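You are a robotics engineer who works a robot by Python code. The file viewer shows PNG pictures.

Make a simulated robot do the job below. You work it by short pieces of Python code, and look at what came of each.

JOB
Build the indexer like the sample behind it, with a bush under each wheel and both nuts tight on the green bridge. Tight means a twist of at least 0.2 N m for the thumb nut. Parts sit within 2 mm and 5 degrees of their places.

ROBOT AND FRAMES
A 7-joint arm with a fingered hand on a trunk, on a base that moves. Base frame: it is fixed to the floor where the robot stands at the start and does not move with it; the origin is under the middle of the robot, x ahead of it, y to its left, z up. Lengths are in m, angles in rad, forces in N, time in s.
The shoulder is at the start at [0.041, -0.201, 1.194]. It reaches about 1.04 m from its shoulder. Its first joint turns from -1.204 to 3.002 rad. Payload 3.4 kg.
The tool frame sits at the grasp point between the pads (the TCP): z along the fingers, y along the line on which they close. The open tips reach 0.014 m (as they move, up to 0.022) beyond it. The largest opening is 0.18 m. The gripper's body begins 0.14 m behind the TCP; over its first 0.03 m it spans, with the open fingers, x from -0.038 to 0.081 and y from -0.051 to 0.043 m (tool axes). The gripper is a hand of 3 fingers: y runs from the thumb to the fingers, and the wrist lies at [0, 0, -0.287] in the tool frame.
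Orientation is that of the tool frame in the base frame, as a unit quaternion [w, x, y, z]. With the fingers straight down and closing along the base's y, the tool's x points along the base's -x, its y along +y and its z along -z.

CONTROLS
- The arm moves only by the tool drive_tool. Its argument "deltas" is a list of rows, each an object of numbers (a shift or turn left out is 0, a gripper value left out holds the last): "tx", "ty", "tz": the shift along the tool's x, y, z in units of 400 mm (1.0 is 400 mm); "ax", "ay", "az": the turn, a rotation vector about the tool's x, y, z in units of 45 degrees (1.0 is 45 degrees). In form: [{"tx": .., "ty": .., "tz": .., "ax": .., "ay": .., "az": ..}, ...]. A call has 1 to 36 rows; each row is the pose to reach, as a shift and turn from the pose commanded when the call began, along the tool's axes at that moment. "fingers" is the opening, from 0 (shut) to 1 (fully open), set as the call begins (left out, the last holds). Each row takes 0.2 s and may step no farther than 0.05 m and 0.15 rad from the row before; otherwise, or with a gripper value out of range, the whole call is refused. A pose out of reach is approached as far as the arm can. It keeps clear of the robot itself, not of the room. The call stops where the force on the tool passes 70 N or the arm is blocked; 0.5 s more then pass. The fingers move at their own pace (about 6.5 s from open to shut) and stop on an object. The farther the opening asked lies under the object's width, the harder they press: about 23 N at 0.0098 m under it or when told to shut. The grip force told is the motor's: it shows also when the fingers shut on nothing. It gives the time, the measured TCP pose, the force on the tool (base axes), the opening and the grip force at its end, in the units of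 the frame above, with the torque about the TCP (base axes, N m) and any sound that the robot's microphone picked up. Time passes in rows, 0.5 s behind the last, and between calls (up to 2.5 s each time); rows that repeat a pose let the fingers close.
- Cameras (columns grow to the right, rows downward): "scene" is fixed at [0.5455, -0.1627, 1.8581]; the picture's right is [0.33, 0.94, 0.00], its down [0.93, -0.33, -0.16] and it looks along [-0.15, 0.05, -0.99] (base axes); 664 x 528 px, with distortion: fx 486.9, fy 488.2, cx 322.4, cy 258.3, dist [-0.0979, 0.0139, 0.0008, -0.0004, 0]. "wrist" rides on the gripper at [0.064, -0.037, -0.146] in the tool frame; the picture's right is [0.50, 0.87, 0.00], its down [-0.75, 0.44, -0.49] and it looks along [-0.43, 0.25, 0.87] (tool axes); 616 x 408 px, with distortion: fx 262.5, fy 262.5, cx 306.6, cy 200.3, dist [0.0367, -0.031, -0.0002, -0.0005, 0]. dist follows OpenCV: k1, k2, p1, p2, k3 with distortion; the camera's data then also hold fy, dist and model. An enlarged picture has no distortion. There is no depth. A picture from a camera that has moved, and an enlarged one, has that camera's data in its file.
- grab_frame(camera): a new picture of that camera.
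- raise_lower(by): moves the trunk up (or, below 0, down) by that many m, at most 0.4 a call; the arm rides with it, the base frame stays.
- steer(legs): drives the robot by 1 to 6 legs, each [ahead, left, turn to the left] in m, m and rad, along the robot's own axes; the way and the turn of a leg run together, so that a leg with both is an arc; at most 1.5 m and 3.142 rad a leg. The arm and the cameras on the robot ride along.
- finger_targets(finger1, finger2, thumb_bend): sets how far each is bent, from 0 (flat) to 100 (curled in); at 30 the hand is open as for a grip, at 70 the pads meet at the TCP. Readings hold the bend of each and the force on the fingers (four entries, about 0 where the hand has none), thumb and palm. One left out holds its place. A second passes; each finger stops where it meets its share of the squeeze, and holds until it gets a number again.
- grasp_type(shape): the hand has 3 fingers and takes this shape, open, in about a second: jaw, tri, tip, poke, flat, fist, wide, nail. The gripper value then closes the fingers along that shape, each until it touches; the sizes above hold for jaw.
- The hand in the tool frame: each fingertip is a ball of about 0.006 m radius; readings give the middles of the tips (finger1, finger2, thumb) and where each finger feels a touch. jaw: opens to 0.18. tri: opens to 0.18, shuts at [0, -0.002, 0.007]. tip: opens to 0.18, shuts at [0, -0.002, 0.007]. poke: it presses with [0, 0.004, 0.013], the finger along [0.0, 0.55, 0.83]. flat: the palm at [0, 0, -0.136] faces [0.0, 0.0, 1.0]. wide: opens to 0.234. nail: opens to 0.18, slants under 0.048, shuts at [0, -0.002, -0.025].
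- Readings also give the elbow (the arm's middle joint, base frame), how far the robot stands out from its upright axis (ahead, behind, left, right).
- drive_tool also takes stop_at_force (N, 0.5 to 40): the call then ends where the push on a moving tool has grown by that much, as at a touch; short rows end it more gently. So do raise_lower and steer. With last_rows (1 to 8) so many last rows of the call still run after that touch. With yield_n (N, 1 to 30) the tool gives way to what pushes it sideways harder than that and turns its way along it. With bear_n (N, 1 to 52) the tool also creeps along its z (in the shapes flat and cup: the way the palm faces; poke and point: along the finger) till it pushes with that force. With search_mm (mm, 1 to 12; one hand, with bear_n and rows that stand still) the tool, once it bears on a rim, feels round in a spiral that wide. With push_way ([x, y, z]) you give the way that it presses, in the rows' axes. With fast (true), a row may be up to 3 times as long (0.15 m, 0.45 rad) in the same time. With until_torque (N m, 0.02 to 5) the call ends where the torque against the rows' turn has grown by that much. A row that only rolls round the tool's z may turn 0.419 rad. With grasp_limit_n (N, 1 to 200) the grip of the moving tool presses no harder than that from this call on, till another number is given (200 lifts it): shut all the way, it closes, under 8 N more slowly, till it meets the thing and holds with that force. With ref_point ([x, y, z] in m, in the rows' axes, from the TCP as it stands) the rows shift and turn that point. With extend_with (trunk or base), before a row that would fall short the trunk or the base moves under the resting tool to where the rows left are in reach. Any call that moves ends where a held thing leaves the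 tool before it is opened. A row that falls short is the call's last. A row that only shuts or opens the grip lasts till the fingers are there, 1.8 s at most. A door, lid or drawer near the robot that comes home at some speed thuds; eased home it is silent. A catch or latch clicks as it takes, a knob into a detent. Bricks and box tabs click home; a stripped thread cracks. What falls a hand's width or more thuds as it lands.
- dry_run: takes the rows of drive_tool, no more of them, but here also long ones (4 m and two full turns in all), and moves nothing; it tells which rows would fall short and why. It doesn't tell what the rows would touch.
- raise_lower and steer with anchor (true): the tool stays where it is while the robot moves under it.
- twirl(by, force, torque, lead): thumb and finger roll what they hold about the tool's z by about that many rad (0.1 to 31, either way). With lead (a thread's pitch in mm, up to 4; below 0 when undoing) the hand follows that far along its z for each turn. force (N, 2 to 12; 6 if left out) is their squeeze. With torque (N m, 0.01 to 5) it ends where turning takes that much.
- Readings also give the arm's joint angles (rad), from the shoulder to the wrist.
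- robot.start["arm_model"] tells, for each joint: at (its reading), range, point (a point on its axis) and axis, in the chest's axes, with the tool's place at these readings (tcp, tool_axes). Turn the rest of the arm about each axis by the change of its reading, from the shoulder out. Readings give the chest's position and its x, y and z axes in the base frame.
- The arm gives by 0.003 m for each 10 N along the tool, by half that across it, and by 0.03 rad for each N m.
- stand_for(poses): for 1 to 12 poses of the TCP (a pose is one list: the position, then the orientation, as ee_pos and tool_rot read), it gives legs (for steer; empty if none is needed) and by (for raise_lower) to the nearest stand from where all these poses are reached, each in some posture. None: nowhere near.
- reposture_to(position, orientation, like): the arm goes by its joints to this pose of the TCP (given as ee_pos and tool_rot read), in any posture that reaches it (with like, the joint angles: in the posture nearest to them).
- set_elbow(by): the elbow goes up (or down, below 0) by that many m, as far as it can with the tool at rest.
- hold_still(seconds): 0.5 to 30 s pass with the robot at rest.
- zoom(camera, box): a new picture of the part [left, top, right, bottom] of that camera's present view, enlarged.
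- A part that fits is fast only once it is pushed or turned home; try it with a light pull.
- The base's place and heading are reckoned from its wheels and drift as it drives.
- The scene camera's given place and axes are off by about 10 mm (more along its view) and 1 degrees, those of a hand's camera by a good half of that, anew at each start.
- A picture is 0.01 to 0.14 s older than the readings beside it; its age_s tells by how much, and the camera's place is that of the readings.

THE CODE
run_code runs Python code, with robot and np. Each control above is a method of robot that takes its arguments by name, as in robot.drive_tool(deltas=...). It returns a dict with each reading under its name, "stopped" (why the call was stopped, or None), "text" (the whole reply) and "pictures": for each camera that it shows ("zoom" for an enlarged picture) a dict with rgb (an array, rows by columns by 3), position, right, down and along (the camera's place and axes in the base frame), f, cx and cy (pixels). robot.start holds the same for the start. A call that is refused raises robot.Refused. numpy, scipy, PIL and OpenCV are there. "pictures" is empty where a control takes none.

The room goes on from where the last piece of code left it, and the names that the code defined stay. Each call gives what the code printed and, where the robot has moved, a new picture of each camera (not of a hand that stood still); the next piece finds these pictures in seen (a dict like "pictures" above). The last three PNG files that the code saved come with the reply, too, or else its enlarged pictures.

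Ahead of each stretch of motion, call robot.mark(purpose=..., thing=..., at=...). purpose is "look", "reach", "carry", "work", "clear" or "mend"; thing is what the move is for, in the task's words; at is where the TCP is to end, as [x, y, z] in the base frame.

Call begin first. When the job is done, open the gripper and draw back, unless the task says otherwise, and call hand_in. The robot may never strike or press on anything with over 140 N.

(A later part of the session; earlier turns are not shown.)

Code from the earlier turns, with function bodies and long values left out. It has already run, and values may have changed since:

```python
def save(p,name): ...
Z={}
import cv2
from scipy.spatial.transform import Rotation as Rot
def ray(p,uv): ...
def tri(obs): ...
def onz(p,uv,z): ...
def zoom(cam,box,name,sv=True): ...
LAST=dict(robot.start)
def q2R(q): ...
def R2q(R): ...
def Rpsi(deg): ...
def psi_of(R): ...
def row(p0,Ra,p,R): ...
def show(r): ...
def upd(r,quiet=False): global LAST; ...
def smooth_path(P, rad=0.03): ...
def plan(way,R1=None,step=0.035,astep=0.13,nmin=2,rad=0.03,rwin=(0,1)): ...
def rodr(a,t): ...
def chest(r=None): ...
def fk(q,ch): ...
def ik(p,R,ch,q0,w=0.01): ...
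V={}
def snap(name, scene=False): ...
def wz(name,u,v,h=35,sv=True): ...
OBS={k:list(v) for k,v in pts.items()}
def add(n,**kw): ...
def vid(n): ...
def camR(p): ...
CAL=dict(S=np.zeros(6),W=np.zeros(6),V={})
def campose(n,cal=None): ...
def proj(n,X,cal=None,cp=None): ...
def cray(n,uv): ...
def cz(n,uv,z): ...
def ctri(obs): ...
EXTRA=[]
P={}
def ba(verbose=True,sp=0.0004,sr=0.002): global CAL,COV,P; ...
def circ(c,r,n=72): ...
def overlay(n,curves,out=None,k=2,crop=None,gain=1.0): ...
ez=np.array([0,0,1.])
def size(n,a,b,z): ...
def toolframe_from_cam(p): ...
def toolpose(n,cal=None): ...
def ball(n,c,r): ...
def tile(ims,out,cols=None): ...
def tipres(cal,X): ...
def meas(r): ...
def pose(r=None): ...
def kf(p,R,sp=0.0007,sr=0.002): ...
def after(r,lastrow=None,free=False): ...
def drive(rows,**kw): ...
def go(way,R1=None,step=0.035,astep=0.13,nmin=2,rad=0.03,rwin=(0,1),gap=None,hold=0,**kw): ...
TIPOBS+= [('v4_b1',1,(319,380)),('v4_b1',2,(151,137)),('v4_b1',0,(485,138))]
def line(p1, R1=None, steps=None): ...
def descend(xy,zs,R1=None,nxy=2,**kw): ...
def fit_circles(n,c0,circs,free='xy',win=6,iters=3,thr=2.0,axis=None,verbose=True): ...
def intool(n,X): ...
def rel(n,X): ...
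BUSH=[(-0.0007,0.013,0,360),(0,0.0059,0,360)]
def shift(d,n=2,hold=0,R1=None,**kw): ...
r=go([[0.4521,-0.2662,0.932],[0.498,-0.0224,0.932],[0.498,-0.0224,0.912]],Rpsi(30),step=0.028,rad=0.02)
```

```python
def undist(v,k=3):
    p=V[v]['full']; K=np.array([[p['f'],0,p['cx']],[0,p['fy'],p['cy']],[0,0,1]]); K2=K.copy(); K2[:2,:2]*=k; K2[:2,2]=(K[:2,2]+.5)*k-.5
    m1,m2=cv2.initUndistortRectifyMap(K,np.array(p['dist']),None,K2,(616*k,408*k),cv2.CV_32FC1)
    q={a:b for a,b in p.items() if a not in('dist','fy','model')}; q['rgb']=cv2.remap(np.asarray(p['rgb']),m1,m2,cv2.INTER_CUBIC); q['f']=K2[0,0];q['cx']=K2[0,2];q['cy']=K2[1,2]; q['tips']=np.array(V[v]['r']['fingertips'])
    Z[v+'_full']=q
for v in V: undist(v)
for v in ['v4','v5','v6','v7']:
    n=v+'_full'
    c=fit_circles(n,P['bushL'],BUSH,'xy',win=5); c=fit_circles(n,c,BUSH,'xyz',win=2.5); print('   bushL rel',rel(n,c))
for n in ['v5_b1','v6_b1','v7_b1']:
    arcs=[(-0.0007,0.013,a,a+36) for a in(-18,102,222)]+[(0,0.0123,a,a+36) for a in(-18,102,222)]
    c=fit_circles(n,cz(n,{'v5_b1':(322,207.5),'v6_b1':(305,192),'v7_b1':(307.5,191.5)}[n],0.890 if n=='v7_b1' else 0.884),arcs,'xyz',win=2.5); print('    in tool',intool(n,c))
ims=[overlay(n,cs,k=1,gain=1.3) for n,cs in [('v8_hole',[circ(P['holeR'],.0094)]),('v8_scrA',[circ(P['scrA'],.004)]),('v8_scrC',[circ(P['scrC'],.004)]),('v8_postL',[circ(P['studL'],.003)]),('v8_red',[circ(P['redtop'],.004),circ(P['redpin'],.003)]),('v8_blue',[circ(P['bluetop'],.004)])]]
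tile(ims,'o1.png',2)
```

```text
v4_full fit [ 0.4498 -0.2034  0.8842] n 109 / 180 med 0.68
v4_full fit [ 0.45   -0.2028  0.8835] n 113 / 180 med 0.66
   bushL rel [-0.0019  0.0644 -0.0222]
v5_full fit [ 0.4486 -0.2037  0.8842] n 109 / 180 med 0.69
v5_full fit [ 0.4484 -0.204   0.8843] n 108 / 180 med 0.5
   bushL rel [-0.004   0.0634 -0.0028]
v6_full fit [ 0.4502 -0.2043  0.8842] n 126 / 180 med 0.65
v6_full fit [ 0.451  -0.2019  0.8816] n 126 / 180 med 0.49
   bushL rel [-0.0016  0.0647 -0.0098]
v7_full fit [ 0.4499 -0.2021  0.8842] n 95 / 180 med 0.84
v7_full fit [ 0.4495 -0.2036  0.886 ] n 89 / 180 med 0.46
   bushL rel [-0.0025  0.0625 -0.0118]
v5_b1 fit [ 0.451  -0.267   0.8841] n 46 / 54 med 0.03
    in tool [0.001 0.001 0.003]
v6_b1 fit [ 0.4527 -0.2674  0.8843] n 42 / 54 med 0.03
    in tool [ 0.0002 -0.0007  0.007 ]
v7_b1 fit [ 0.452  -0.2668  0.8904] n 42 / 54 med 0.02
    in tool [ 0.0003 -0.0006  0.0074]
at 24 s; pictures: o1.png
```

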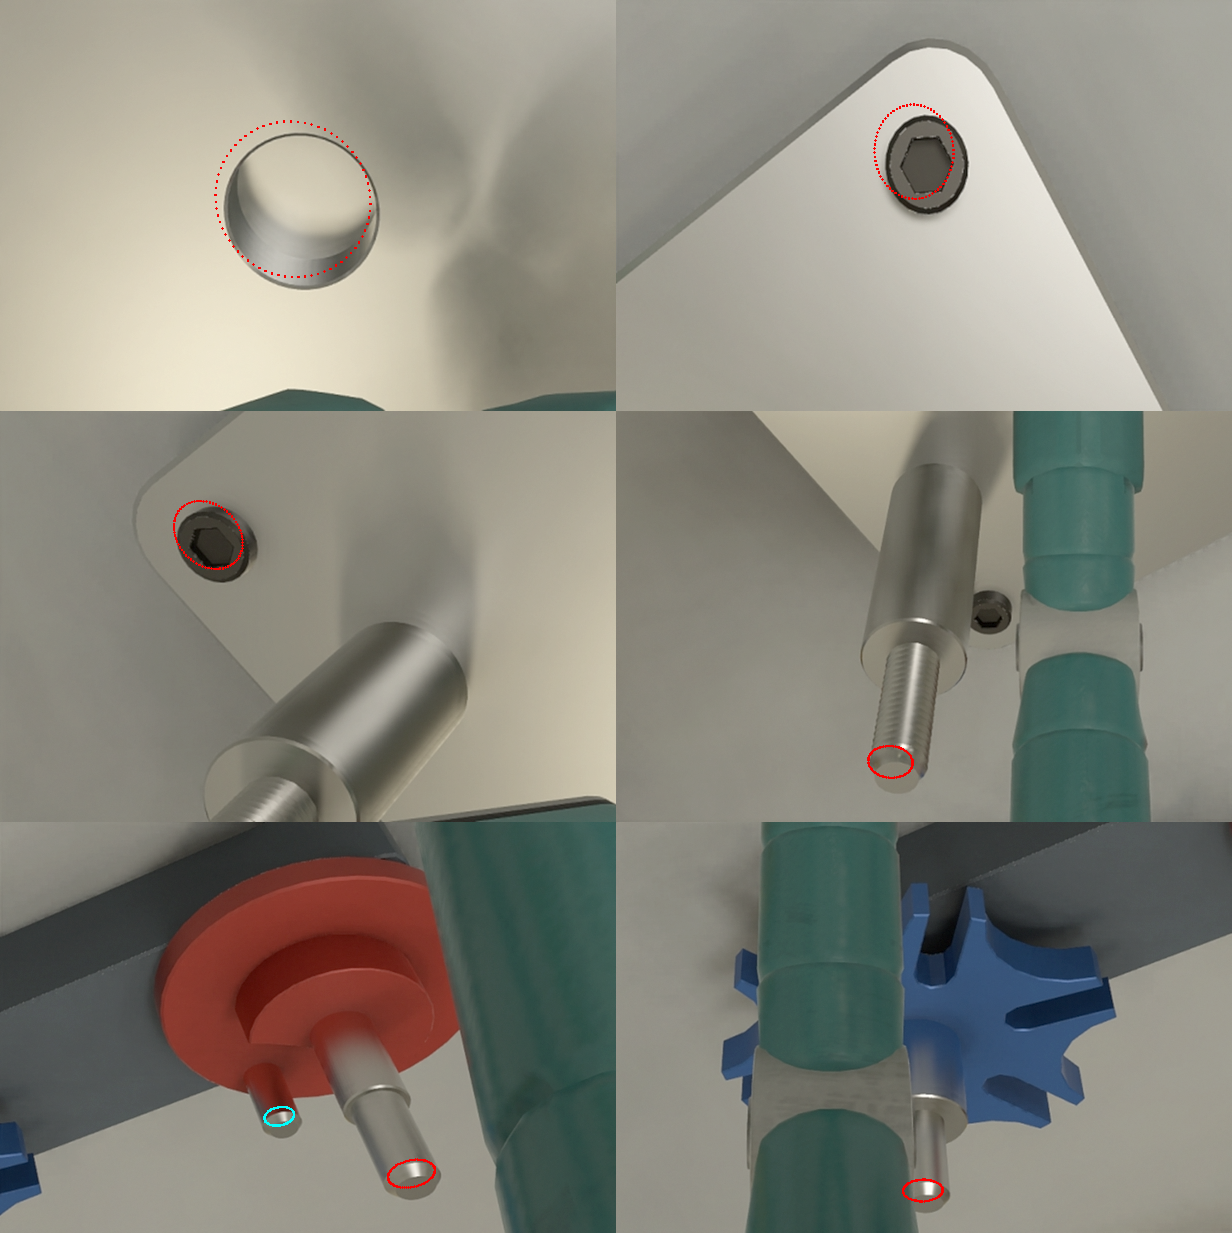

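```python
add('v8_hole',holeR=(301.5,211)); add('v8_scrA',scrA=(311,164.5)); add('v8_scrC',scrC=(212,136)); add('v8_postL',studL=(281,367),scrD=(374,206))
add('v8_red',redtop=(417,366.5),redpin=(283.5,306)); add('v8_blue',bluetop=(315,381)); add('v8_bush',brD=(159,225))
add('v4_plate',holeR=(265.5,211.7),holeL=(347.7,305.5),scrA=(344.5,65),scrB=(546,341.5))
add('v5_b1',bushR=(322,207.5)); add('v5_b2',bushL=tuple(proj('v5_b2',np.array([0.4485,-0.2033,0.8842]))[0]))
add('v5_plate',holeR=(274,221.5),holeL=(359.5,315.5),scrA=(360.5,72.5),scrB=(568,352))
def contact(cal,X):
    t,R=toolpose('v5_b1',cal); return ((R.T@(X['bushR']-t))[2]-0.0058)/0.0006
def tipres(cal,X):
    r=[]
    for n,i,uv in TIPOBS:
        t,R=toolpose(n,cal); r+=list((proj(n,t+R@Z[n]['tips'][i],cal)[0]-uv)/10.0)
    return r
def heldc(cal,X):
    r=[]
    for n,uv in [('v6_b1',(305,192)),('v7_b1',(307.5,191.5))]:
        t,R=toolpose(n,cal); r+=list((proj(n,t+R@np.array([-0.0002,0.0,0.010]),cal)[0]-uv)/5.0)
    return r
EXTRA[:]=[tipres,contact,heldc]
ba(sp=0.0006)
print(np.array(tipres(CAL,P))*10,contact(CAL,P),np.array(heldc(CAL,P))*5)
zt=P['bushR'][2]-0.020
c=cz('v8_bush',(338,119),zt+0.017); print(c)
for L in (0.016,0.017,0.018,0.019):
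    cc=fit_circles('v8_bush',cz('v8_bush',(338,119),zt+L),[(0,0.0062,0,360),(0,0.008,0,360),(0.008-L,0.0123,90,230),(0.0073-L,0.013,90,230),(0.0007-L,0.013,90,200)],'xyz',win=6)
L=0.018;cc=fit_circles('v8_bush',cz('v8_bush',(338,119),zt+L),[(0,0.0062,0,360),(0,0.008,0,360)],'xy',win=6)
overlay('v8_bush',[circ(cc,.008),circ(cc-.001*ez,.009),circ(cc+(0.008-L)*ez,.009),circ(cc+(0.008-L)*ez,.0123),circ(cc+(0.0007-L)*ez,.013),circ(P['brD'],.0046),circ(P['brD']-.008*ez,.0044),circ(P['brD']-.010*ez,.0044)],'o1.png',gain=1.5)
```

```text
cost 93.26618364034752 n 224
S [-0.0083 -0.0112  0.0045 -0.0148  0.0049  0.0063] [0.0035 0.0043 0.0029 0.0042 0.0034 0.0022]
W [-0.0088 -0.0004  0.0036 -0.0008  0.0005  0.0113] [0.0018 0.0021 0.0027 0.0004 0.0004 0.0009]
v0 [ 0.0012 -0.     -0.0019 -0.     -0.0027  0.0007]
v1 [-0.0004  0.0003 -0.0012  0.     -0.0001  0.    ]
v2 [-0.0015  0.0004  0.0002 -0.0005  0.0002  0.0007]
v3 [-0.0008  0.0014  0.0005 -0.0003  0.0006  0.    ]
v4 [ 0.0008 -0.003  -0.0001 -0.     -0.0006 -0.0001]
v5 [-0.0003 -0.0003  0.0001  0.0012  0.0003  0.0002]
v8 [ 0.0019  0.0004  0.0007 -0.0001 -0.0004 -0.0019]
scrA [ 0.4594 -0.1181  0.8765] sd [0.5 0.6 0.8] res [0.1, 0.5, 1.3, 0.7, 0.6, 1.0, 0.6, 0.7]
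scrB [0.4539 0.022  0.8766] sd [0.8 0.8 0.9] res [0.4, 0.5, 0.9, 0.6, 0.2, 0.3, 0.0]
scrC [ 0.5634 -0.1141  0.8765] sd [0.6 0.7 0.9] res [0.5, 0.4, 0.7, 0.3, 0.4, 1.2, 0.6]
holeR [ 0.4996 -0.0727  0.8745] sd [0.6 0.7 0.9] res [0.7, 1.1, 0.7, 0.9, 0.4, 0.8, 0.3, 0.1]
holeL [ 0.4976 -0.0204  0.8743] sd [0.7 0.8 0.9] res [0.1, 0.5, 0.3, 0.4, 0.2, 0.3, 0.6]
studR [ 0.5566 -0.0891  0.9379] sd [0.7 0.7 1. ] res [0.2, 1.0, 1.0]
studL [0.5529 0.0006 0.9379] sd [0.8 0.8 1. ] res [0.3, 0.3, 1.1, 0.7, 0.5, 0.5]
bushR [ 0.4524 -0.2659  0.8818] sd [0.5 0.5 0.7] res [0.6, 0.4, 0.2, 0.4, 0.5, 0.3, 0.5]
bushL [ 0.4498 -0.2017  0.8819] sd [0.5 0.5 0.8] res [0.2, 0.2, 0.9, 0.2, 0.2, 1.1, 0.2, 0.3]
brA [ 0.5321 -0.2522  0.8699] sd [0.5 0.6 0.9] res [0.2, 0.3, 0.3, 0.3, 0.6, 0.2, 0.4, 0.5]
brB [ 0.5047 -0.2078  0.87  ] sd [0.5 0.6 0.9] res [0.7, 0.6, 0.9, 0.4, 0.3, 0.1, 0.2, 0.3]
brC [ 0.5898 -0.2389  0.8699] sd [0.6 0.7 0.9] res [0.4, 0.4, 0.1, 0.4, 0.4, 0.2]
brD [ 0.5428 -0.1619  0.8699] sd [0.6 0.6 0.9] res [0.8, 0.4, 0.9, 0.9, 1.5, 1.7, 10.1]
nut1 [ 0.6911 -0.2366  0.8759] sd [0.8 0.8 1. ] res [0.3, 0.3, 0.3, 0.1]
nut2 [ 0.6579 -0.0939  0.876 ] sd [0.8 0.9 1. ] res [0.3, 0.5, 0.3, 0.5]
redtop [0.4684 0.1373 0.9289] sd [1.1 1.1 1. ] res [0.4, 1.8, 0.4, 1.5, 1.0]
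redpin [0.4878 0.1551 0.8993] sd [1.1 1.1 1. ] res [0.7, 0.7, 0.2, 0.6, 0.8]
bluetop [0.584  0.1421 0.9286] sd [1.1 1.1 1. ] res [1.2, 0.5, 0.9, 0.1, 1.9]
smpBlue [ 0.7492 -0.0629  0.9899] sd [1.  1.1 1.1] res [0.7, 0.8, 1.0]
smpRed [ 0.7476 -0.0105  0.9899] sd [1.1 1.2 1.1] res [0.3, 0.6, 0.4]
smpScrA [ 0.7096 -0.1082  0.9362] sd [0.9 1.  1.1] res [0.3, 0.3, 0.5]
smpScrB [0.7038 0.032  0.9363] sd [1.  1.1 1.1] res [0.3, 0.6, 0.2]
smpNutL [0.8018 0.0097 1.0026] sd [1.2 1.3 1.3] res [0.1, 0.1]
scrD [0.5578 0.0261 0.8766] sd [0.9 0.9 1. ] res [0.4, 0.2]
[-2.7621  0.9699  0.5395  8.291  -2.0123  0.566  -6.6732 -0.3651 -1.0066  6.2771 -5.0361  4.3828 11.3161 -2.6846] -0.39291759075926574 [ 2.2741 -2.2558 -0.2259 -1.7558]
[ 0.5167 -0.1572  0.8788]
v8_bush fit [ 0.5176 -0.1578  0.8767] n 202 / 277 med 0.5
v8_bush fit [ 0.5179 -0.1581  0.8758] n 200 / 277 med 0.48
v8_bush fit [ 0.5165 -0.1568  0.8799] n 193 / 277 med 0.3
v8_bush fit [ 0.5171 -0.1574  0.8781] n 254 / 277 med 0.47
v8_bush fit [ 0.5167 -0.1569  0.8798] n 109 / 180 med 0.6
at 24 s; pictures: o1.png
```

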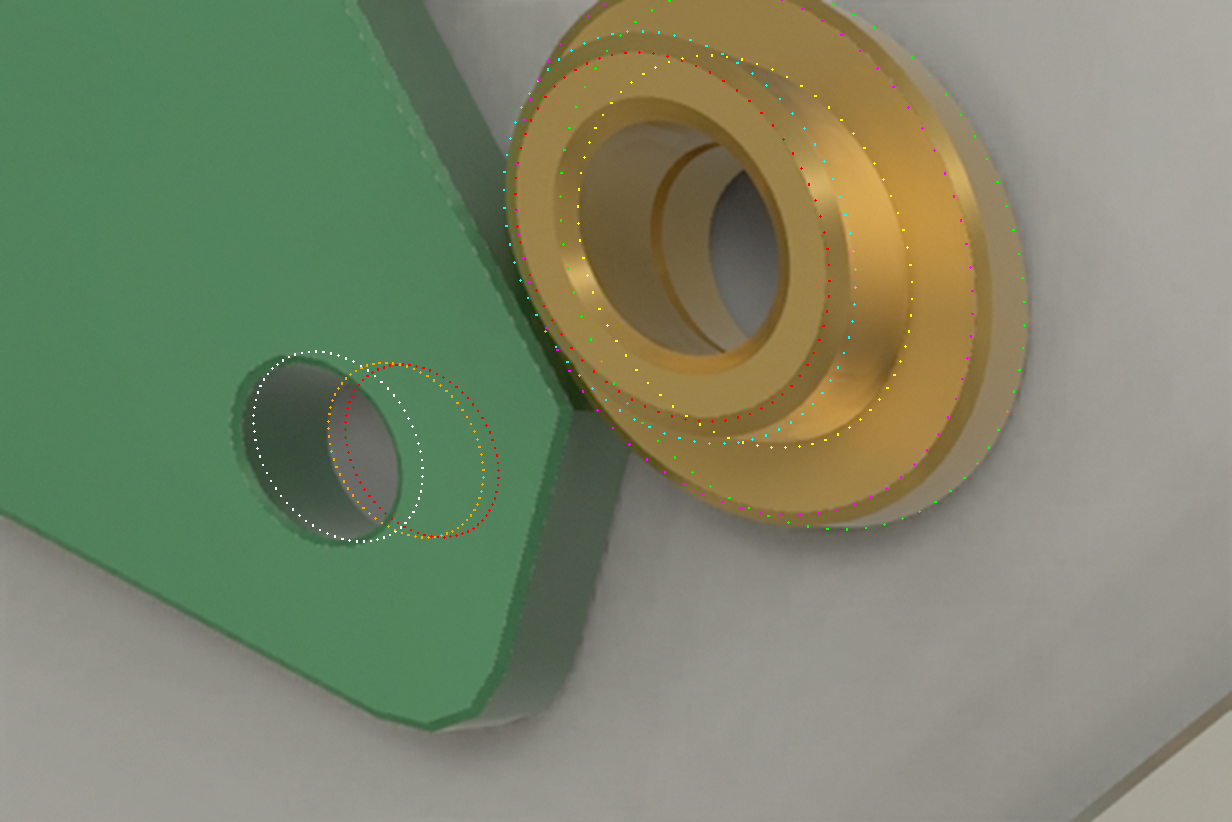

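```python
OBS['brD']=[o for o in OBS['brD'] if o[0]!='v8_bush']
ba(verbose=False,sp=0.001); print({k:P[k] for k in['holeR','holeL','bushL','brD','nut1']},CAL['V']['v8'])
def toolray(n,uv):
    o,d=cray(n,uv); t,R=toolpose(n); return R.T@(o-t),R.T@d
def onplane(n,uv,ang,off):
    o,d=toolray(n,uv); a=np.radians(ang); e=np.array([np.cos(a),np.sin(a),0]); m=np.array([-np.sin(a),np.cos(a),0]); m*=np.sign(m@o)
    X=o+d*(off-o@m)/(d@m); return np.array([X@e,X[2]])*1000
for w in (0.008,0.010,0.012):
    print(w,'knuckle th',onplane('v8_plate',(66,228),270,w),'f1',onplane('v8_plate',(552,234),30,w),'distal f1',onplane('v8_plate',(417,186),30,w))
o,d=toolray('v8_plate',(321,337)); e=np.array([np.cos(np.radians(150)),np.sin(np.radians(150)),0])
for z in(-0.015,-0.02,-0.025): X=o+d*(z-o[2])/d[2]; print(z,X@e, 'width',np.linalg.norm(X-o)*42/Z['v8_plate']['f'])
for v,kn,ds in [('v8',(455,188),(367,159)),('v7',(477,181),(378,151)),('v5',(497,177),(397,145)),('v3',(512,174),(408,140)),('v2',(586,164),(518,95))]:
    K=np.array([[262.5,0,306.6],[0,262.5,200.3],[0,0,1]]); f=lambda uv:(cv2.undistortPoints(np.array([[uv]],float),K,V[v]['full']['dist'],P=K)[0,0]+.5)*3-.5
    print(v,V[v]['r']['finger_gap'],onplane(v+'_full',f(kn),30,0.0105),onplane(v+'_full',f(ds),30,0.009),np.hypot(*V[v]['r']['fingertips'][0][:2]))
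print(robot.start['text'])
```

```text
cost 50.86330354582573 n 222
S [-0.0088 -0.0112  0.0042 -0.0149  0.0044  0.0071] [0.0036 0.0044 0.0038 0.0042 0.0034 0.0026]
W [-0.0081 -0.0004  0.0033 -0.0008  0.0006  0.0114] [0.0019 0.0024 0.0036 0.0005 0.0004 0.0009]
{'holeR': array([ 0.4995, -0.0728,  0.8745]), 'holeL': array([ 0.4975, -0.0205,  0.8743]), 'bushL': array([ 0.4497, -0.2017,  0.882 ]), 'brD': array([ 0.5424, -0.162 ,  0.8697]), 'nut1': array([ 0.6909, -0.2366,  0.8758])} [ 0.0001  0.0006  0.0016 -0.0001 -0.0005 -0.0017]
0.008 knuckle th [ 56.5496 -70.9269] f1 [ 52.2058 -69.6428] distal f1 [ 36.0094 -24.3787]
0.01 knuckle th [ 55.6779 -73.5294] f1 [ 51.4604 -72.2517] distal f1 [ 35.8974 -28.7579]
0.012 knuckle th [ 54.8063 -76.132 ] f1 [ 50.7149 -74.8605] distal f1 [ 35.7854 -33.1371]
-0.015 0.03919907212264519 width 0.0162821853913017
-0.02 0.03479077636908025 width 0.015611280858018526
-0.025 0.030382480615515337 width 0.014940376324735353
v8 0.0022 [ 51.4051 -72.7436] [ 35.1035 -26.3095] 0.005162363799656122
v7 0.0211 [ 56.5772 -73.8021] [ 40.859  -24.1014] 0.012961867149450345
v5 0.0336 [ 60.4971 -75.5829] [ 48.5625 -27.6701] 0.024062626623043464
v3 0.0447 [ 63.267  -76.8436] [ 53.1784 -28.2612] 0.028751347794494786
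v2 0.1798 [ 74.2684 -83.7917] [ 90.5165 -36.8889] 0.09583694485948517
clock: 0.0
ee_pos: [0.3661, -0.3758, 1.2053]
tool_rot: [-0.001, 0.0, 1.0, 0.001]
wrist_force: [-0.8, 0.1, 0.0]
torque: [-0.01, -0.02, -0.03]
finger_gap: 0.1798
gripper_force: 0.0
shape: jaw
bend: [30.0, 30.0, 30.0]
finger forces: [0.0, 0.0, 0.0, 0.1, 0.1, 0.0]
fingertips: [[0.0826, 0.0486, 0.0072], [-0.0834, 0.0469, 0.007], [0.0001, -0.0962, 0.0073]]
joint angles: [0.197, 2.187, 0.199, 1.796, -0.894, 1.721, 1.873]
elbow: [0.046, -0.509, 1.4217]
trunk travel left (down, up): [-0.302, 0.241]
robot x, y, heading: [0.0026, -0.0008, 0.002]
stands out: [0.458, 0.255, 0.235, 0.601]
chest position: [0.0237, -0.0065, 1.1954]
chest axes: [[0.9974, 0.0004, -0.0724], [0.0, 1.0, 0.0055], [0.0724, -0.0054, 0.9974]]
at 24 s; pictures: none, as the robot has not moved
```

```python
from scipy.spatial import cKDTree
ZT=0.860
GX=np.arange(0.30,0.90,0.001);GY=np.arange(-0.45,0.30,0.001)
def gp(P2): return np.round((np.array(P2)[:,1::-1]-[GY[0],GX[0]])*1000).astype(np.int32)
def poly(H,P2,z):
    m=np.zeros(H.shape,np.uint8); cv2.fillPoly(m,[gp(P2)],1); H[m>0]=np.maximum(H[m>0],z)
def disc(H,c,r,z): poly(H,circ([c[0],c[1],0],r),z)
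BRPX=[(249,327),(256,311),(272,304),(287,310),(365,372),(405,321),(329,257),(321,239),(328,221),(344,215),(359,221),(409,262),(466,251),(492,273),(495,283),(492,293),(354,468),(344,472),(334,468),(310,448),(308,389),(257,346)]
BRP=np.array([cz('s_bridge',uv,0.870) for uv in BRPX])
PLP=np.array([cz('s_plate',uv,0.8743) for uv in [(75,187),(453,36),(580,333),(195,489)]])
RKP=np.array([cz('s_bridge',uv,0.874) for uv in [(128,156),(350,67),(378,140),(157,229)]])
SMP=np.array([cz('s_sample',uv,0.92) for uv in [(87,193),(427,58),(545,335),(205,476)]])
WRP=np.array([cz('s_wheels',uv,0.88) for uv in [(196,106),(290,66),(445,412),(352,455)]])
print(PLP,RKP,SMP,WRP,BRP[10:14],sep='\n')
def world(bridge=True,bush2=True,nuts=(1,2),wheels=True,extra=()):
    H=np.zeros((len(GX),len(GY))); poly(H,[[0.388,-0.35],[0.899,-0.35],[0.899,0.299],[0.388,0.299]],ZT)
    poly(H,PLP,0.8743); poly(H,RKP,0.874); poly(H,SMP,0.937); poly(H,WRP,0.88)
    for k in'ABCD': disc(H,P['scr'+k],0.004,0.8765)
    for k in'RL': disc(H,P['stud'+k],0.008,0.917); disc(H,P['stud'+k],0.004,0.938)
    disc(H,P['smpBlue'],0.046,0.96);disc(H,P['smpBlue'],0.012,0.99);disc(H,P['smpRed'],0.012,0.99);disc(H,P['smpRed'],0.034,0.955)
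    poly(H,[[0.77,-0.10],[0.82,-0.10],[0.82,0.025],[0.77,0.025]],1.003)
    if bridge: poly(H,BRP,0.870)
    if bush2: disc(H,P['bushL'],0.013,0.882)
    for k in nuts: disc(H,P['nut%d'%k],0.013,0.876)
    if wheels:
        disc(H,P['redtop'],0.033,0.9);disc(H,P['redtop'],0.006,0.929);disc(H,P['bluetop'],0.046,0.895);disc(H,P['bluetop'],0.01,0.929)
    for c,r,z in extra: disc(H,c,r,z)
    from scipy.ndimage import minimum_filter
    X,Y=np.meshgrid(GX,GY,indexing='ij'); ok=H>0; pts=[np.c_[X[ok],Y[ok],H[ok]]]; lo=np.maximum(minimum_filter(H,3),ZT); e=(H-lo)>0.002
    for x,y,a,b in zip(X[e],Y[e],lo[e],H[e]): z=np.arange(a,b,0.002); pts.append(np.c_[x+0*z,y+0*z,z])
    return H,cKDTree(np.vstack(pts))
def fingerpts(rt):
    R_=[6,23.6,29,96]
    tip=np.array([rt,7.]); ds=np.array([np.interp(rt,R_,[34,47,51,90]),np.interp(rt,R_,[-21,-25,-26,-33])]); kn=np.array([np.interp(rt,R_,[50,59,62,74]),np.interp(rt,R_,[-72,-75,-77,-84])]); ba_=np.array([28,-150.])
    u=(ds-tip)/np.linalg.norm(ds-tip); back=np.array([-u[1],u[0]])
    L=[(tip,6.2),(tip-5.5*u+4.2*back,1.0)]+[(tip+s*u,8.3) for s in(7,12,17,22,28,34,40)]+[(ds+(kn-ds)*t,8.5+2.5*t) for t in np.linspace(.15,1,7)]+[(kn+(ba_-kn)*t,12) for t in np.linspace(.15,1,6)]
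    return L
def handpts(rts):
    C=[];r=[];lab=[]
    for nm,a,rt in zip(('f1','f2','th'),(30,150,270),rts):
        for i,(q,rr) in enumerate(fingerpts(rt)): C.append([q[0]*np.cos(np.radians(a)),q[0]*np.sin(np.radians(a)),q[1]]); r.append(rr); lab.append(nm+str(i))
    for z,rr in[(-165,48),(-200,48),(-240,55),(-290,62)]: C.append([0,0,z]);r.append(rr);lab.append('body%d'%z)
    C.append([66,-38,-158]);r.append(26);lab.append('cam')
    return np.array(C)/1000,np.array(r)/1000,lab
def clear(W,t,R,rts,k=3):
    H,T=W; C,r,lab=handpts(rts); X=C@R.T+t; d,_=T.query(X)
    i=np.clip(np.round((X[:,0]-GX[0])*1000).astype(int),0,len(GX)-1); j=np.clip(np.round((X[:,1]-GY[0])*1000).astype(int),0,len(GY)-1)
    d=np.where(X[:,2]<H[i,j],-d,d)-r; o=np.argsort(d)[:k]; return [(lab[m],round(d[m]*1000,1)) for m in o]
W=world()
def Rtilt(ydir,th):
    # tool +y (fingers 1,2) points to azimuth ydir; th>0: the wrist leans toward ydir (fingers low), th<0: thumb low
    return Rpsi(ydir-90)@Rot.from_euler('x',th,degrees=True).as_matrix()
print(Rtilt(180,45))
B1=np.array([0.5171,-0.1574,ZT+0.0148])
for th in(20,35,45,55):
    for yd in(165,180,195,210,225,240):
        R=Rtilt(yd,th); t=B1-R@np.array([0,0.0085,0.007])
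        print(th,yd,'open',clear(W,t,R,(22,22,22),2),'shut',clear(W,t,R,(17,17,8),2))
```

```text
[[ 0.4501 -0.1276  0.8743]
 [ 0.4436  0.0311  0.8743]
 [ 0.5673  0.0355  0.8743]
 [ 0.5737 -0.1234  0.8743]]
[[ 0.4357 -0.2893  0.874 ]
 [ 0.4309 -0.1789  0.874 ]
 [ 0.4673 -0.1778  0.874 ]
 [ 0.472  -0.2872  0.874 ]]
[[ 0.6904 -0.1296  0.92  ]
 [ 0.6856  0.0492  0.92  ]
 [ 0.8243  0.0535  0.92  ]
 [ 0.8304 -0.1223  0.92  ]]
[[0.4431 0.113  0.88  ]
 [0.4402 0.1599 0.88  ]
 [0.608  0.1655 0.88  ]
 [0.6119 0.1197 0.88  ]]
[[ 0.4993 -0.1985  0.87  ]
 [ 0.5247 -0.1829  0.87  ]
 [ 0.5287 -0.1565  0.87  ]
 [ 0.5421 -0.1486  0.87  ]]
[[-0.     -0.7071  0.7071]
 [-1.      0.     -0.    ]
 [ 0.     -0.7071 -0.7071]]
20 165 open [('f23', np.float64(0.9)), ('f22', np.float64(1.5))] shut [('th1', np.float64(2.7)), ('f24', np.float64(4.2))]
20 180 open [('f23', np.float64(1.3)), ('f22', np.float64(1.4))] shut [('th1', np.float64(2.7)), ('f10', np.float64(4.1))]
20 195 open [('f10', np.float64(1.2)), ('f12', np.float64(1.8))] shut [('f10', np.float64(1.2)), ('f11', np.float64(2.8))]
20 210 open [('f10', np.float64(-2.0)), ('f11', np.float64(-1.7))] shut [('f11', np.float64(-1.7)), ('f10', np.float64(-0.8))]
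20 225 open [('f11', np.float64(-3.6)), ('f10', np.float64(-2.2))] shut [('f11', np.float64(-2.2)), ('f10', np.float64(-1.4))]
20 240 open [('f11', np.float64(-3.6)), ('f10', np.float64(-2.2))] shut [('f11', np.float64(-2.7)), ('f10', np.float64(-1.4))]
35 165 open [('f23', np.float64(-1.7)), ('f24', np.float64(-1.0))] shut [('f24', np.float64(1.3)), ('f25', np.float64(2.2))]
35 180 open [('f23', np.float64(-0.5)), ('f24', np.float64(-0.2))] shut [('f24', np.float64(2.7)), ('f25', np.float64(3.1))]
35 195 open [('f12', np.float64(0.5)), ('f10', np.float64(0.6))] shut [('f10', np.float64(1.2)), ('f11', np.float64(1.4))]
35 210 open [('f10', np.float64(-2.6)), ('f11', np.float64(-2.3))] shut [('f11', np.float64(-1.8)), ('f10', np.float64(-0.8))]
35 225 open [('f11', np.float64(-3.4)), ('f10', np.float64(-2.8))] shut [('f11', np.float64(-1.9)), ('f10', np.float64(-1.4))]
35 240 open [('f11', np.float64(-3.4)), ('f10', np.float64(-2.8))] shut [('f11', np.float64(-1.9)), ('f10', np.float64(-1.4))]
45 165 open [('f24', np.float64(-3.5)), ('f23', np.float64(-3.2))] shut [('f24', np.float64(-0.7)), ('f25', np.float64(-0.7))]
45 180 open [('f24', np.float64(-2.4)), ('f25', np.float64(-1.8))] shut [('f25', np.float64(0.5)), ('f24', np.float64(1.1))]
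45 195 open [('f12', np.float64(-0.4)), ('f11', np.float64(-0.0))] shut [('f11', np.float64(0.3)), ('f10', np.float64(1.2))]
45 210 open [('f10', np.float64(-3.0)), ('f11', np.float64(-2.9))] shut [('f10', np.float64(-0.8)), ('f11', np.float64(-0.4))]
45 225 open [('f10', np.float64(-3.1)), ('f11', np.float64(-2.9))] shut [('f10', np.float64(-1.4)), ('f12', np.float64(-1.2))]
45 240 open [('f10', np.float64(-3.1)), ('f11', np.float64(-2.9))] shut [('f10', np.float64(-1.4)), ('f12', np.float64(-1.2))]
55 165 open [('f24', np.float64(-6.2)), ('f25', np.float64(-5.2))] shut [('f25', np.float64(-3.7)), ('f26', np.float64(-2.7))]
55 180 open [('f25', np.float64(-5.0)), ('f24', np.float64(-4.2))] shut [('f26', np.float64(-2.5)), ('f25', np.float64(-1.9))]
55 195 open [('f26', np.float64(-2.2)), ('f27', np.float64(-2.1))] shut [('f11', np.float64(0.1)), ('f28', np.float64(0.2))]
55 210 open [('f10', np.float64(-3.4)), ('f12', np.float64(-3.2))] shut [('f10', np.float64(-0.8)), ('f12', np.float64(-0.7))]
55 225 open [('f12', np.float64(-4.0)), ('f10', np.float64(-3.4))] shut [('f12', np.float64(-2.2)), ('f10', np.float64(-1.4))]
55 240 open [('f12', np.float64(-4.1)), ('f10', np.float64(-3.4))] shut [('f12', np.float64(-2.2)), ('f10', np.float64(-1.4))]
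at 24 s; pictures: none, as the robot has not moved
```

```python
def clear(W,t,R,rts,k=3):
    H,T=W; C,r,lab=handpts(rts); X=C@R.T+t; d,_=T.query(X,distance_upper_bound=0.12)
    i=np.clip(np.round((X[:,0]-GX[0])*1000).astype(int),0,len(GX)-1); j=np.clip(np.round((X[:,1]-GY[0])*1000).astype(int),0,len(GY)-1)
    d=np.where(X[:,2]<H[i,j],-d,d)-r; o=np.argsort(d)[:k]; return [(lab[m],round(float(d[m]*1000),1)) for m in o]
def rowpose(rw):
    p0,Ra=pose(); return p0+Ra@np.array([rw['tx'],rw['ty'],rw['tz']])*0.4, Ra@Rot.from_rotvec(np.array([rw['ax'],rw['ay'],rw['az']])*np.pi/4).as_matrix()
def check(rows,rts,W_=None): print([clear(W_ or W,*rowpose(rw),rts,1)[0] for rw in rows])
for ps in(-20,-10,0,5,10,15,20,30): print(ps,clear(W,B1+0.007*ez,Rpsi(ps),(21,21,21),2))
qn=np.array(LAST['joint angles'])
best=[]
for yd in (180,200,220,240,255,270,285,300):
    bb=[]
    for x in np.arange(0.56,0.70,0.01):
        for y in np.arange(-0.29,-0.10,0.01):
            if W[1].query([x,y,ZT+0.06])[0]<0.0595: continue
            R=Rtilt(yd,75); t=np.array([x,y,ZT+0.0163+0.007])-R@np.array([0,0,0.007])
            bb.append((clear(W,t,R,(20,20,20),1)[0][1],round(x,3),round(y,3)))
    m=max(bb)[0]; print(yd,m,[(float(x),float(y)) for c,x,y in bb if c>=m-0.15][:40])
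```

```text
-20 [('f21', -2.1), ('f20', -1.4)]
-10 [('f20', -1.2), ('f21', 0.4)]
0 [('f20', 0.7), ('th2', 2.7)]
5 [('th0', 1.7), ('f20', 2.1)]
10 [('th0', 0.5), ('th2', 2.3)]
15 [('th0', -0.3), ('th2', 2.1)]
20 [('th0', -1.1), ('th1', 0.7)]
30 [('th1', -2.7), ('th0', -1.4)]
180 -4.8 [(0.64, -0.22), (0.68, -0.29)]
200 1.6 [(0.63, -0.29), (0.64, -0.29), (0.65, -0.29), (0.66, -0.29), (0.67, -0.29), (0.68, -0.29)]
220 1.6 [(0.56, -0.29), (0.57, -0.29), (0.58, -0.29), (0.59, -0.29), (0.6, -0.29), (0.61, -0.29), (0.61, -0.28), (0.62, -0.29), (0.62, -0.28), (0.63, -0.29), (0.63, -0.28), (0.64, -0.29), (0.64, -0.28), (0.64, -0.27), (0.65, -0.29), (0.65, -0.28), (0.66, -0.29), (0.67, -0.29), (0.68, -0.29)]
240 1.6 [(0.56, -0.29), (0.57, -0.29), (0.58, -0.29), (0.59, -0.29), (0.6, -0.29), (0.61, -0.29), (0.61, -0.28), (0.62, -0.29), (0.62, -0.28), (0.63, -0.29), (0.63, -0.28), (0.63, -0.27), (0.64, -0.29), (0.64, -0.28), (0.64, -0.27), (0.64, -0.26), (0.65, -0.29), (0.65, -0.28), (0.66, -0.29), (0.67, -0.29), (0.68, -0.29)]
255 1.6 [(0.56, -0.29), (0.57, -0.29), (0.58, -0.29), (0.59, -0.29), (0.6, -0.29), (0.61, -0.29), (0.61, -0.28), (0.62, -0.29), (0.62, -0.28), (0.63, -0.29), (0.63, -0.28), (0.63, -0.27), (0.64, -0.29), (0.64, -0.28), (0.64, -0.27), (0.64, -0.26), (0.65, -0.29), (0.65, -0.28), (0.66, -0.29), (0.67, -0.29), (0.68, -0.29)]
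270 1.6 [(0.56, -0.29), (0.57, -0.29), (0.58, -0.29), (0.59, -0.29), (0.6, -0.29), (0.61, -0.29), (0.61, -0.28), (0.62, -0.29), (0.62, -0.28), (0.63, -0.29), (0.63, -0.28), (0.63, -0.27), (0.64, -0.29), (0.64, -0.28), (0.64, -0.27), (0.64, -0.26), (0.65, -0.29), (0.65, -0.28), (0.66, -0.29), (0.67, -0.29), (0.68, -0.29)]
285 1.6 [(0.56, -0.29), (0.57, -0.29), (0.58, -0.29), (0.59, -0.29), (0.6, -0.29), (0.61, -0.29), (0.61, -0.28), (0.62, -0.29), (0.62, -0.28), (0.63, -0.29), (0.63, -0.28), (0.63, -0.27), (0.64, -0.29), (0.64, -0.28), (0.64, -0.27), (0.64, -0.26), (0.65, -0.29), (0.65, -0.28), (0.66, -0.29), (0.66, -0.19), (0.67, -0.29), (0.68, -0.29)]
300 1.6 [(0.56, -0.29), (0.57, -0.29), (0.58, -0.29), (0.59, -0.29), (0.6, -0.29), (0.61, -0.29), (0.61, -0.28), (0.62, -0.29), (0.62, -0.28), (0.62, -0.15), (0.62, -0.14), (0.63, -0.29), (0.63, -0.28), (0.63, -0.27), (0.63, -0.17), (0.63, -0.16), (0.63, -0.15), (0.63, -0.14), (0.64, -0.29), (0.64, -0.28), (0.64, -0.27), (0.64, -0.26), (0.64, -0.18), (0.64, -0.17), (0.65, -0.29), (0.65, -0.28), (0.65, -0.2), (0.65, -0.19), (0.65, -0.18), (0.66, -0.29), (0.66, -0.19), (0.67, -0.29), (0.68, -0.29)]
at 24 s; pictures: none, as the robot has not moved
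```

```python
rows=plan([[0.505,-0.150,0.945],[0.517,-0.1574,0.905]],Rpsi(124),step=0.03,astep=0.14,rad=0.03)
check(rows,(21,21,21)); print(len(rows))
p0,Ra=pose()
for yd,xy in[(240,(0.638,-0.262)),(270,(0.64,-0.26)),(300,(0.63,-0.17))]:
    R=Rtilt(yd,75); t=np.array([*xy,ZT+0.0163+0.007])-R@np.array([0,0,0.007])
    rr=[rows[-1],row(p0,Ra,B1+0.007*ez,Rpsi(124)),row(p0,Ra,B1+0.06*ez,Rpsi(124)),row(p0,Ra,t+0.04*ez,R),row(p0,Ra,t,R)]
    print(yd,robot.dry_run(deltas=rr)['text'].split('\n')[0], ik(t,R,chest(),np.array([1.2,1.0,-1.0,1.5,-0.5,1.4,0]))[0])
```

```text
[('f28', 30.5), ('th7', 29.8), ('th7', 27.5), ('th6', 24.8), ('th5', 23.1), ('th5', 22.9), ('th5', 24.7), ('th4', 28.0), ('th4', 32.7), ('th5', 37.8), ('th5', 41.9), ('th7', 41.8), ('f21', 36.1), ('th1', 30.5), ('th1', 25.2), ('th1', 22.1), ('th1', 21.0)]
17
240 every row is in reach [ 0.0497  0.9688 -0.056   1.355  -0.7859  1.1635 -1.6645]
270 every row is in reach [ 0.8826  0.9193 -0.9797  0.6536 -0.6114  1.7933 -2.0296]
300 would fall short: row 4, 5 (row 4: joint 3, 6 at its end (1 is at the shoulder); short by 0.061 m and 2.321 rad; the last pose is in reach with the trunk moved by -0.1 m; with extend_with the robot looks for a place from which the rows are in reach) [ 1.4495  0.6046 -2.5656  0.5184  0.2205  2.0071 -2.4955]
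at 24 s; pictures: scene, wrist
```

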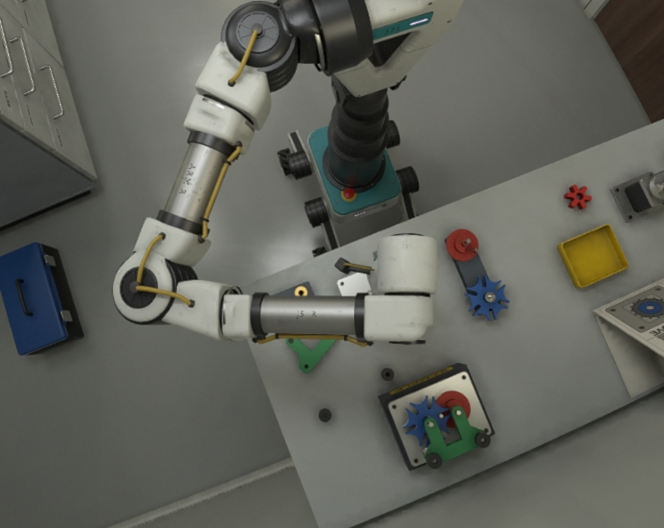

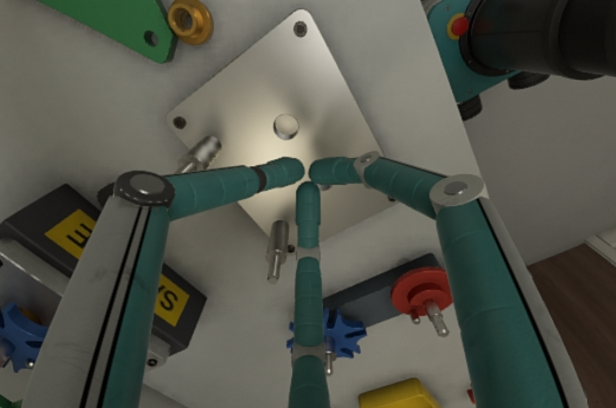

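```python
robot.mark(purpose='mend',thing='fallen bush',at=[0.517,-0.157,0.882])
r=go([[0.505,-0.150,0.94],[0.517,-0.1574,0.900]],Rpsi(124),step=0.03,astep=0.14,rad=0.03,gap=0.029)
print(r['fingertips'],r['joint angles'])
snap('v9',True); undist('v9'); wz('v9_b1',308,172,44);
```

```text
17 rows
t 29.1 pos [ 0.5165 -0.1582  0.9005] psi 123.69 zaxis [-0.0018  0.0009 -1.    ] F [0.1, -0.8, -1.3] T [0.0, -0.02, 0.01] gap 0.0278 grip 0.0 ff [0.1, 0.1, 0.0, 0.0, 0.0, 0.0] stopped None
   extra {"joints allow a turn about the tool's z of": [2.618, -3.316]}
   EST [ 0.5166 -0.1588  0.8999] psi 123.85 [-0.001  -0.0001 -1.    ]
[[0.018, 0.01, 0.0067], [-0.0167, 0.0105, 0.0069], [0.0006, -0.0206, 0.0078]] [1.415, 1.08, -1.312, 1.993, -1.648, 1.672, 0.305]
at 29 s; pictures: scene, wrist, v9_b1.png
```

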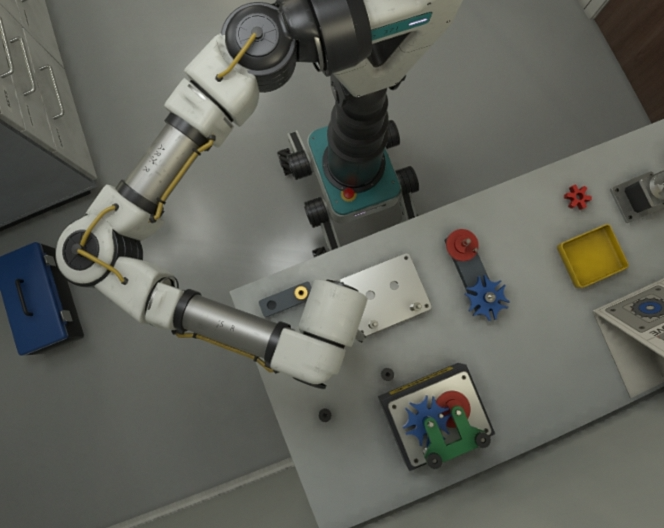

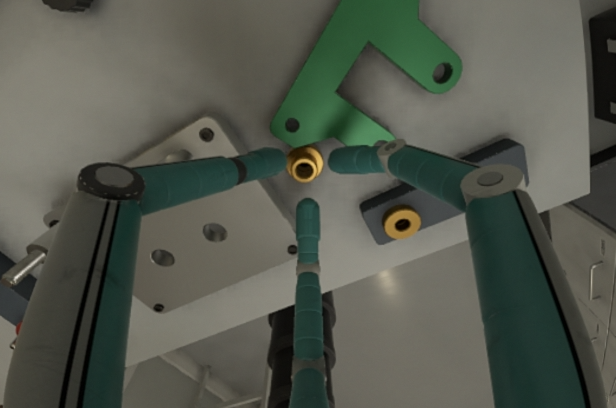

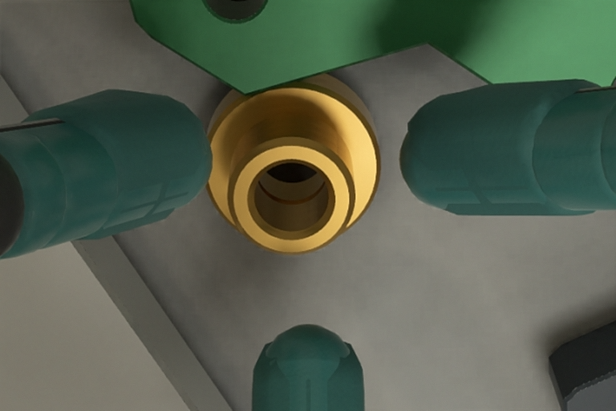

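```python
wz('v9_plate',222,268,52,False); wz('v9_b2',402,222,36,False); wz('v9_c',248,125,40,False); wz('v9_br',400,70,60,False)
tile([overlay('v9_plate',[circ(P[k],r) for k,r in [('holeR',.0094),('holeL',.0094),('scrA',.004),('scrB',.004)]],k=1,gain=1.4),
overlay('v9_b2',[circ(P['bushL']+dz*ez,r) for dz,r,_,_ in BUSH],k=1,gain=1.4),
overlay('v9_c',[circ(P['scrC'],.004),circ(P['brD'],.0046)],k=1,gain=1.4),overlay('v9_br',[circ(P['brA'],.0056)],k=1,gain=1.4)],'o1.png',2)
```

```text
at 29 s; pictures: o1.png
```

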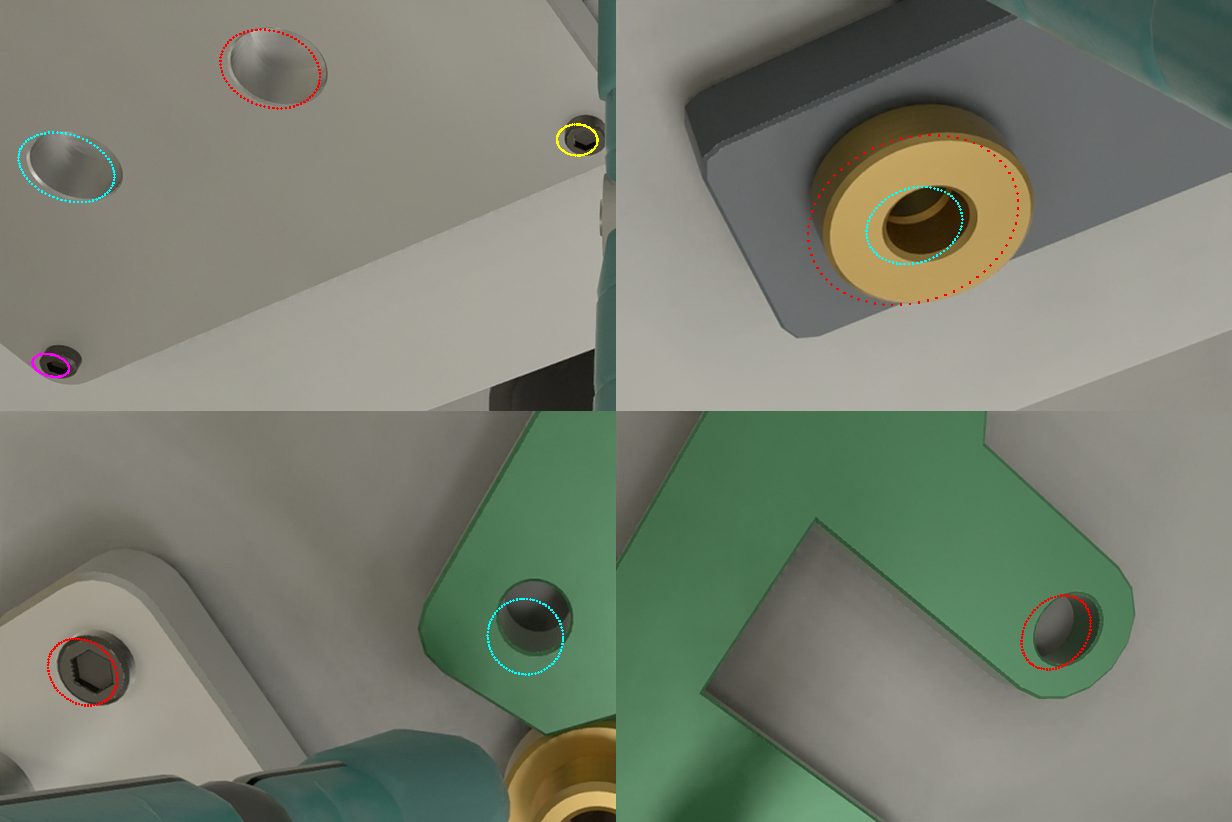

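```python
add('v9_plate',holeR=(277.5,68),holeL=(74.5,166),scrA=(584,139.5),scrB=(58,366)); add('v9_b2',bushL=(313.5,223.5)); add('v9_c',scrC=(92,260))
ba(verbose=False,sp=0.001); print({k:P[k] for k in['holeR','holeL','bushL','brD','nut1']},CAL['V']['v9'])
n='v9_b1'
UB=[(0,0.0062,0,360),(0,0.0079,0,360),(-0.001,0.0089,0,360)]
c=fit_circles(n,cz(n,(290.5,198.5),0.878),UB,'xy',win=3); print(rel(n,c),intool(n,c))
c2=fit_circles(n,c,[(-0.0107,0.013,150,330),(-0.010,0.0123,150,330),(-0.0107,0.013,60,150)],'xyz',win=3); print(rel(n,c2))
print(ctri([(n,(290.5,198.5)),('v8_bush',(337,119))]))
t,R=toolpose(n); print(t,R[:,2])
overlay(n,[circ(c+dz*ez,r) for dz,r,_,_ in UB]+[circ(c-0.0107*ez,.013)]+[ball(n,t+R@q,0.006) for q in Z[n]['tips']],'o1.png',gain=1.4)
```

```text
cost 56.214646300781375 n 234
S [-0.0083 -0.0125  0.005  -0.0139  0.0051  0.0074] [0.0034 0.0042 0.0037 0.0041 0.0033 0.0026]
W [-0.0074 -0.001   0.0041 -0.0008  0.0007  0.0115] [0.0016 0.0021 0.0034 0.0004 0.0004 0.0009]
{'holeR': array([ 0.4997, -0.0732,  0.8743]), 'holeL': array([ 0.4976, -0.021 ,  0.8741]), 'bushL': array([ 0.4497, -0.2022,  0.8823]), 'brD': array([ 0.5424, -0.1624,  0.8697]), 'nut1': array([ 0.6908, -0.237 ,  0.8758])} [ 0.0006 -0.0004 -0.0023  0.0001  0.0009 -0.0001]
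v9_b1 fit [ 0.5167 -0.1578  0.878 ] n 238 / 270 med 0.74
[ 0.0004  0.0025 -0.0209] [-0.0019 -0.0017  0.0209]
v9_b1 fit [ 0.5171 -0.1581  0.8783] n 79 / 112 med 0.23
[ 0.0008  0.0022 -0.0207]
(array([ 0.5171, -0.1579,  0.8786]), [0.09, 0.09])
[ 0.5163 -0.1603  0.8989] [-0.0008 -0.0006 -1.    ]
at 29 s; pictures: o1.png
```

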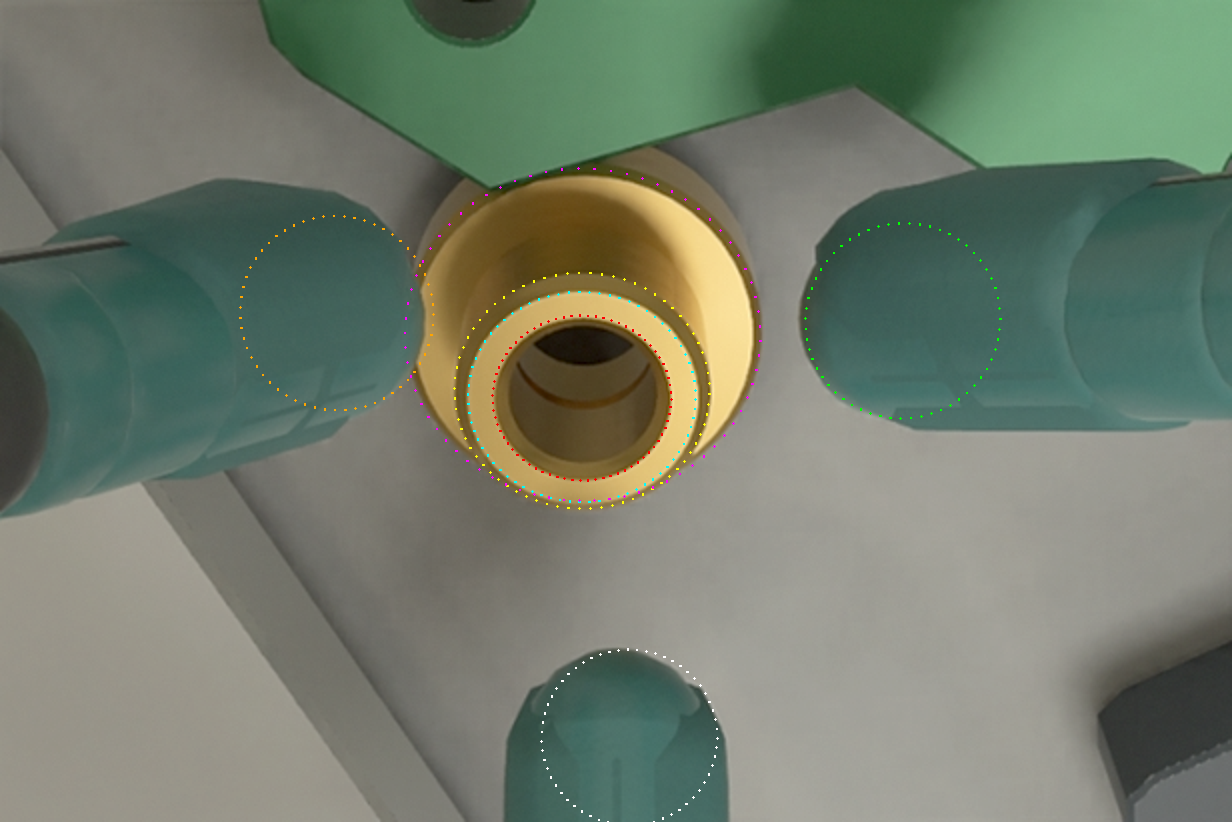

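```python
p0,_=pose()
r=descend(p0+[0.0006,0.0023,0],p0[2]-np.array([0.004,0.009,0.013,0.0155,0.017,0.018]),Rpsi(124),stop_at_force=2.5)
r=shift([0,0,0],n=1,hold=4,gap=0,grasp_limit_n=6)
print(r['fingertips'],r.get('touch'),r['bend'])
snap('v10'); wz('v10_b1',308,180,40);
```

```text
t 30.8 pos [ 0.5165 -0.1565  0.8826] psi 123.69 zaxis [-0.0018  0.0009 -1.    ] F [-0.3, 0.0, 0.2] T [0.0, 0.05, 0.02] gap 0.0278 grip 0.1 ff [0.0, 0.0, 0.1, 0.1, 0.1, 0.1] stopped None
   extra {"joints allow a turn about the tool's z of": [2.618, -3.316]}
   EST [ 0.517  -0.1568  0.8818] psi 123.87 [-0.0009 -0.0001 -1.    ]
t 32.5 pos [ 0.5165 -0.1564  0.8823] psi 123.69 zaxis [-0.0018  0.0009 -1.    ] F [-0.3, 1.0, 0.9] T [-0.08, -0.01, 0.0] gap 0.0142 grip 5.8 ff [5.8, 6.0, 0.0, 0.0, 5.8, 0.1] stopped None
   extra {'mean force': [0.2, 0.02, 0.03], 'touch': [[0.0072, 0.0048, 0.0075], [-0.0086, 0.0053, 0.0071], [-0.0016, -0.0079, 0.0066]], "joints allow a turn about the tool's z of": [2.618, -3.316]}
   EST [ 0.5169 -0.1569  0.8816] psi 123.81 [-0.0012 -0.0001 -1.    ]
[[0.0103, 0.0075, 0.0074], [-0.0119, 0.0071, 0.0067], [-0.0002, -0.0118, 0.0069]] [[0.0072, 0.0048, 0.0075], [-0.0086, 0.0053, 0.0071], [-0.0016, -0.0079, 0.0066]] [67.0, 67.0, 67.0]
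at 33 s; pictures: scene, wrist, v10_b1.png
```

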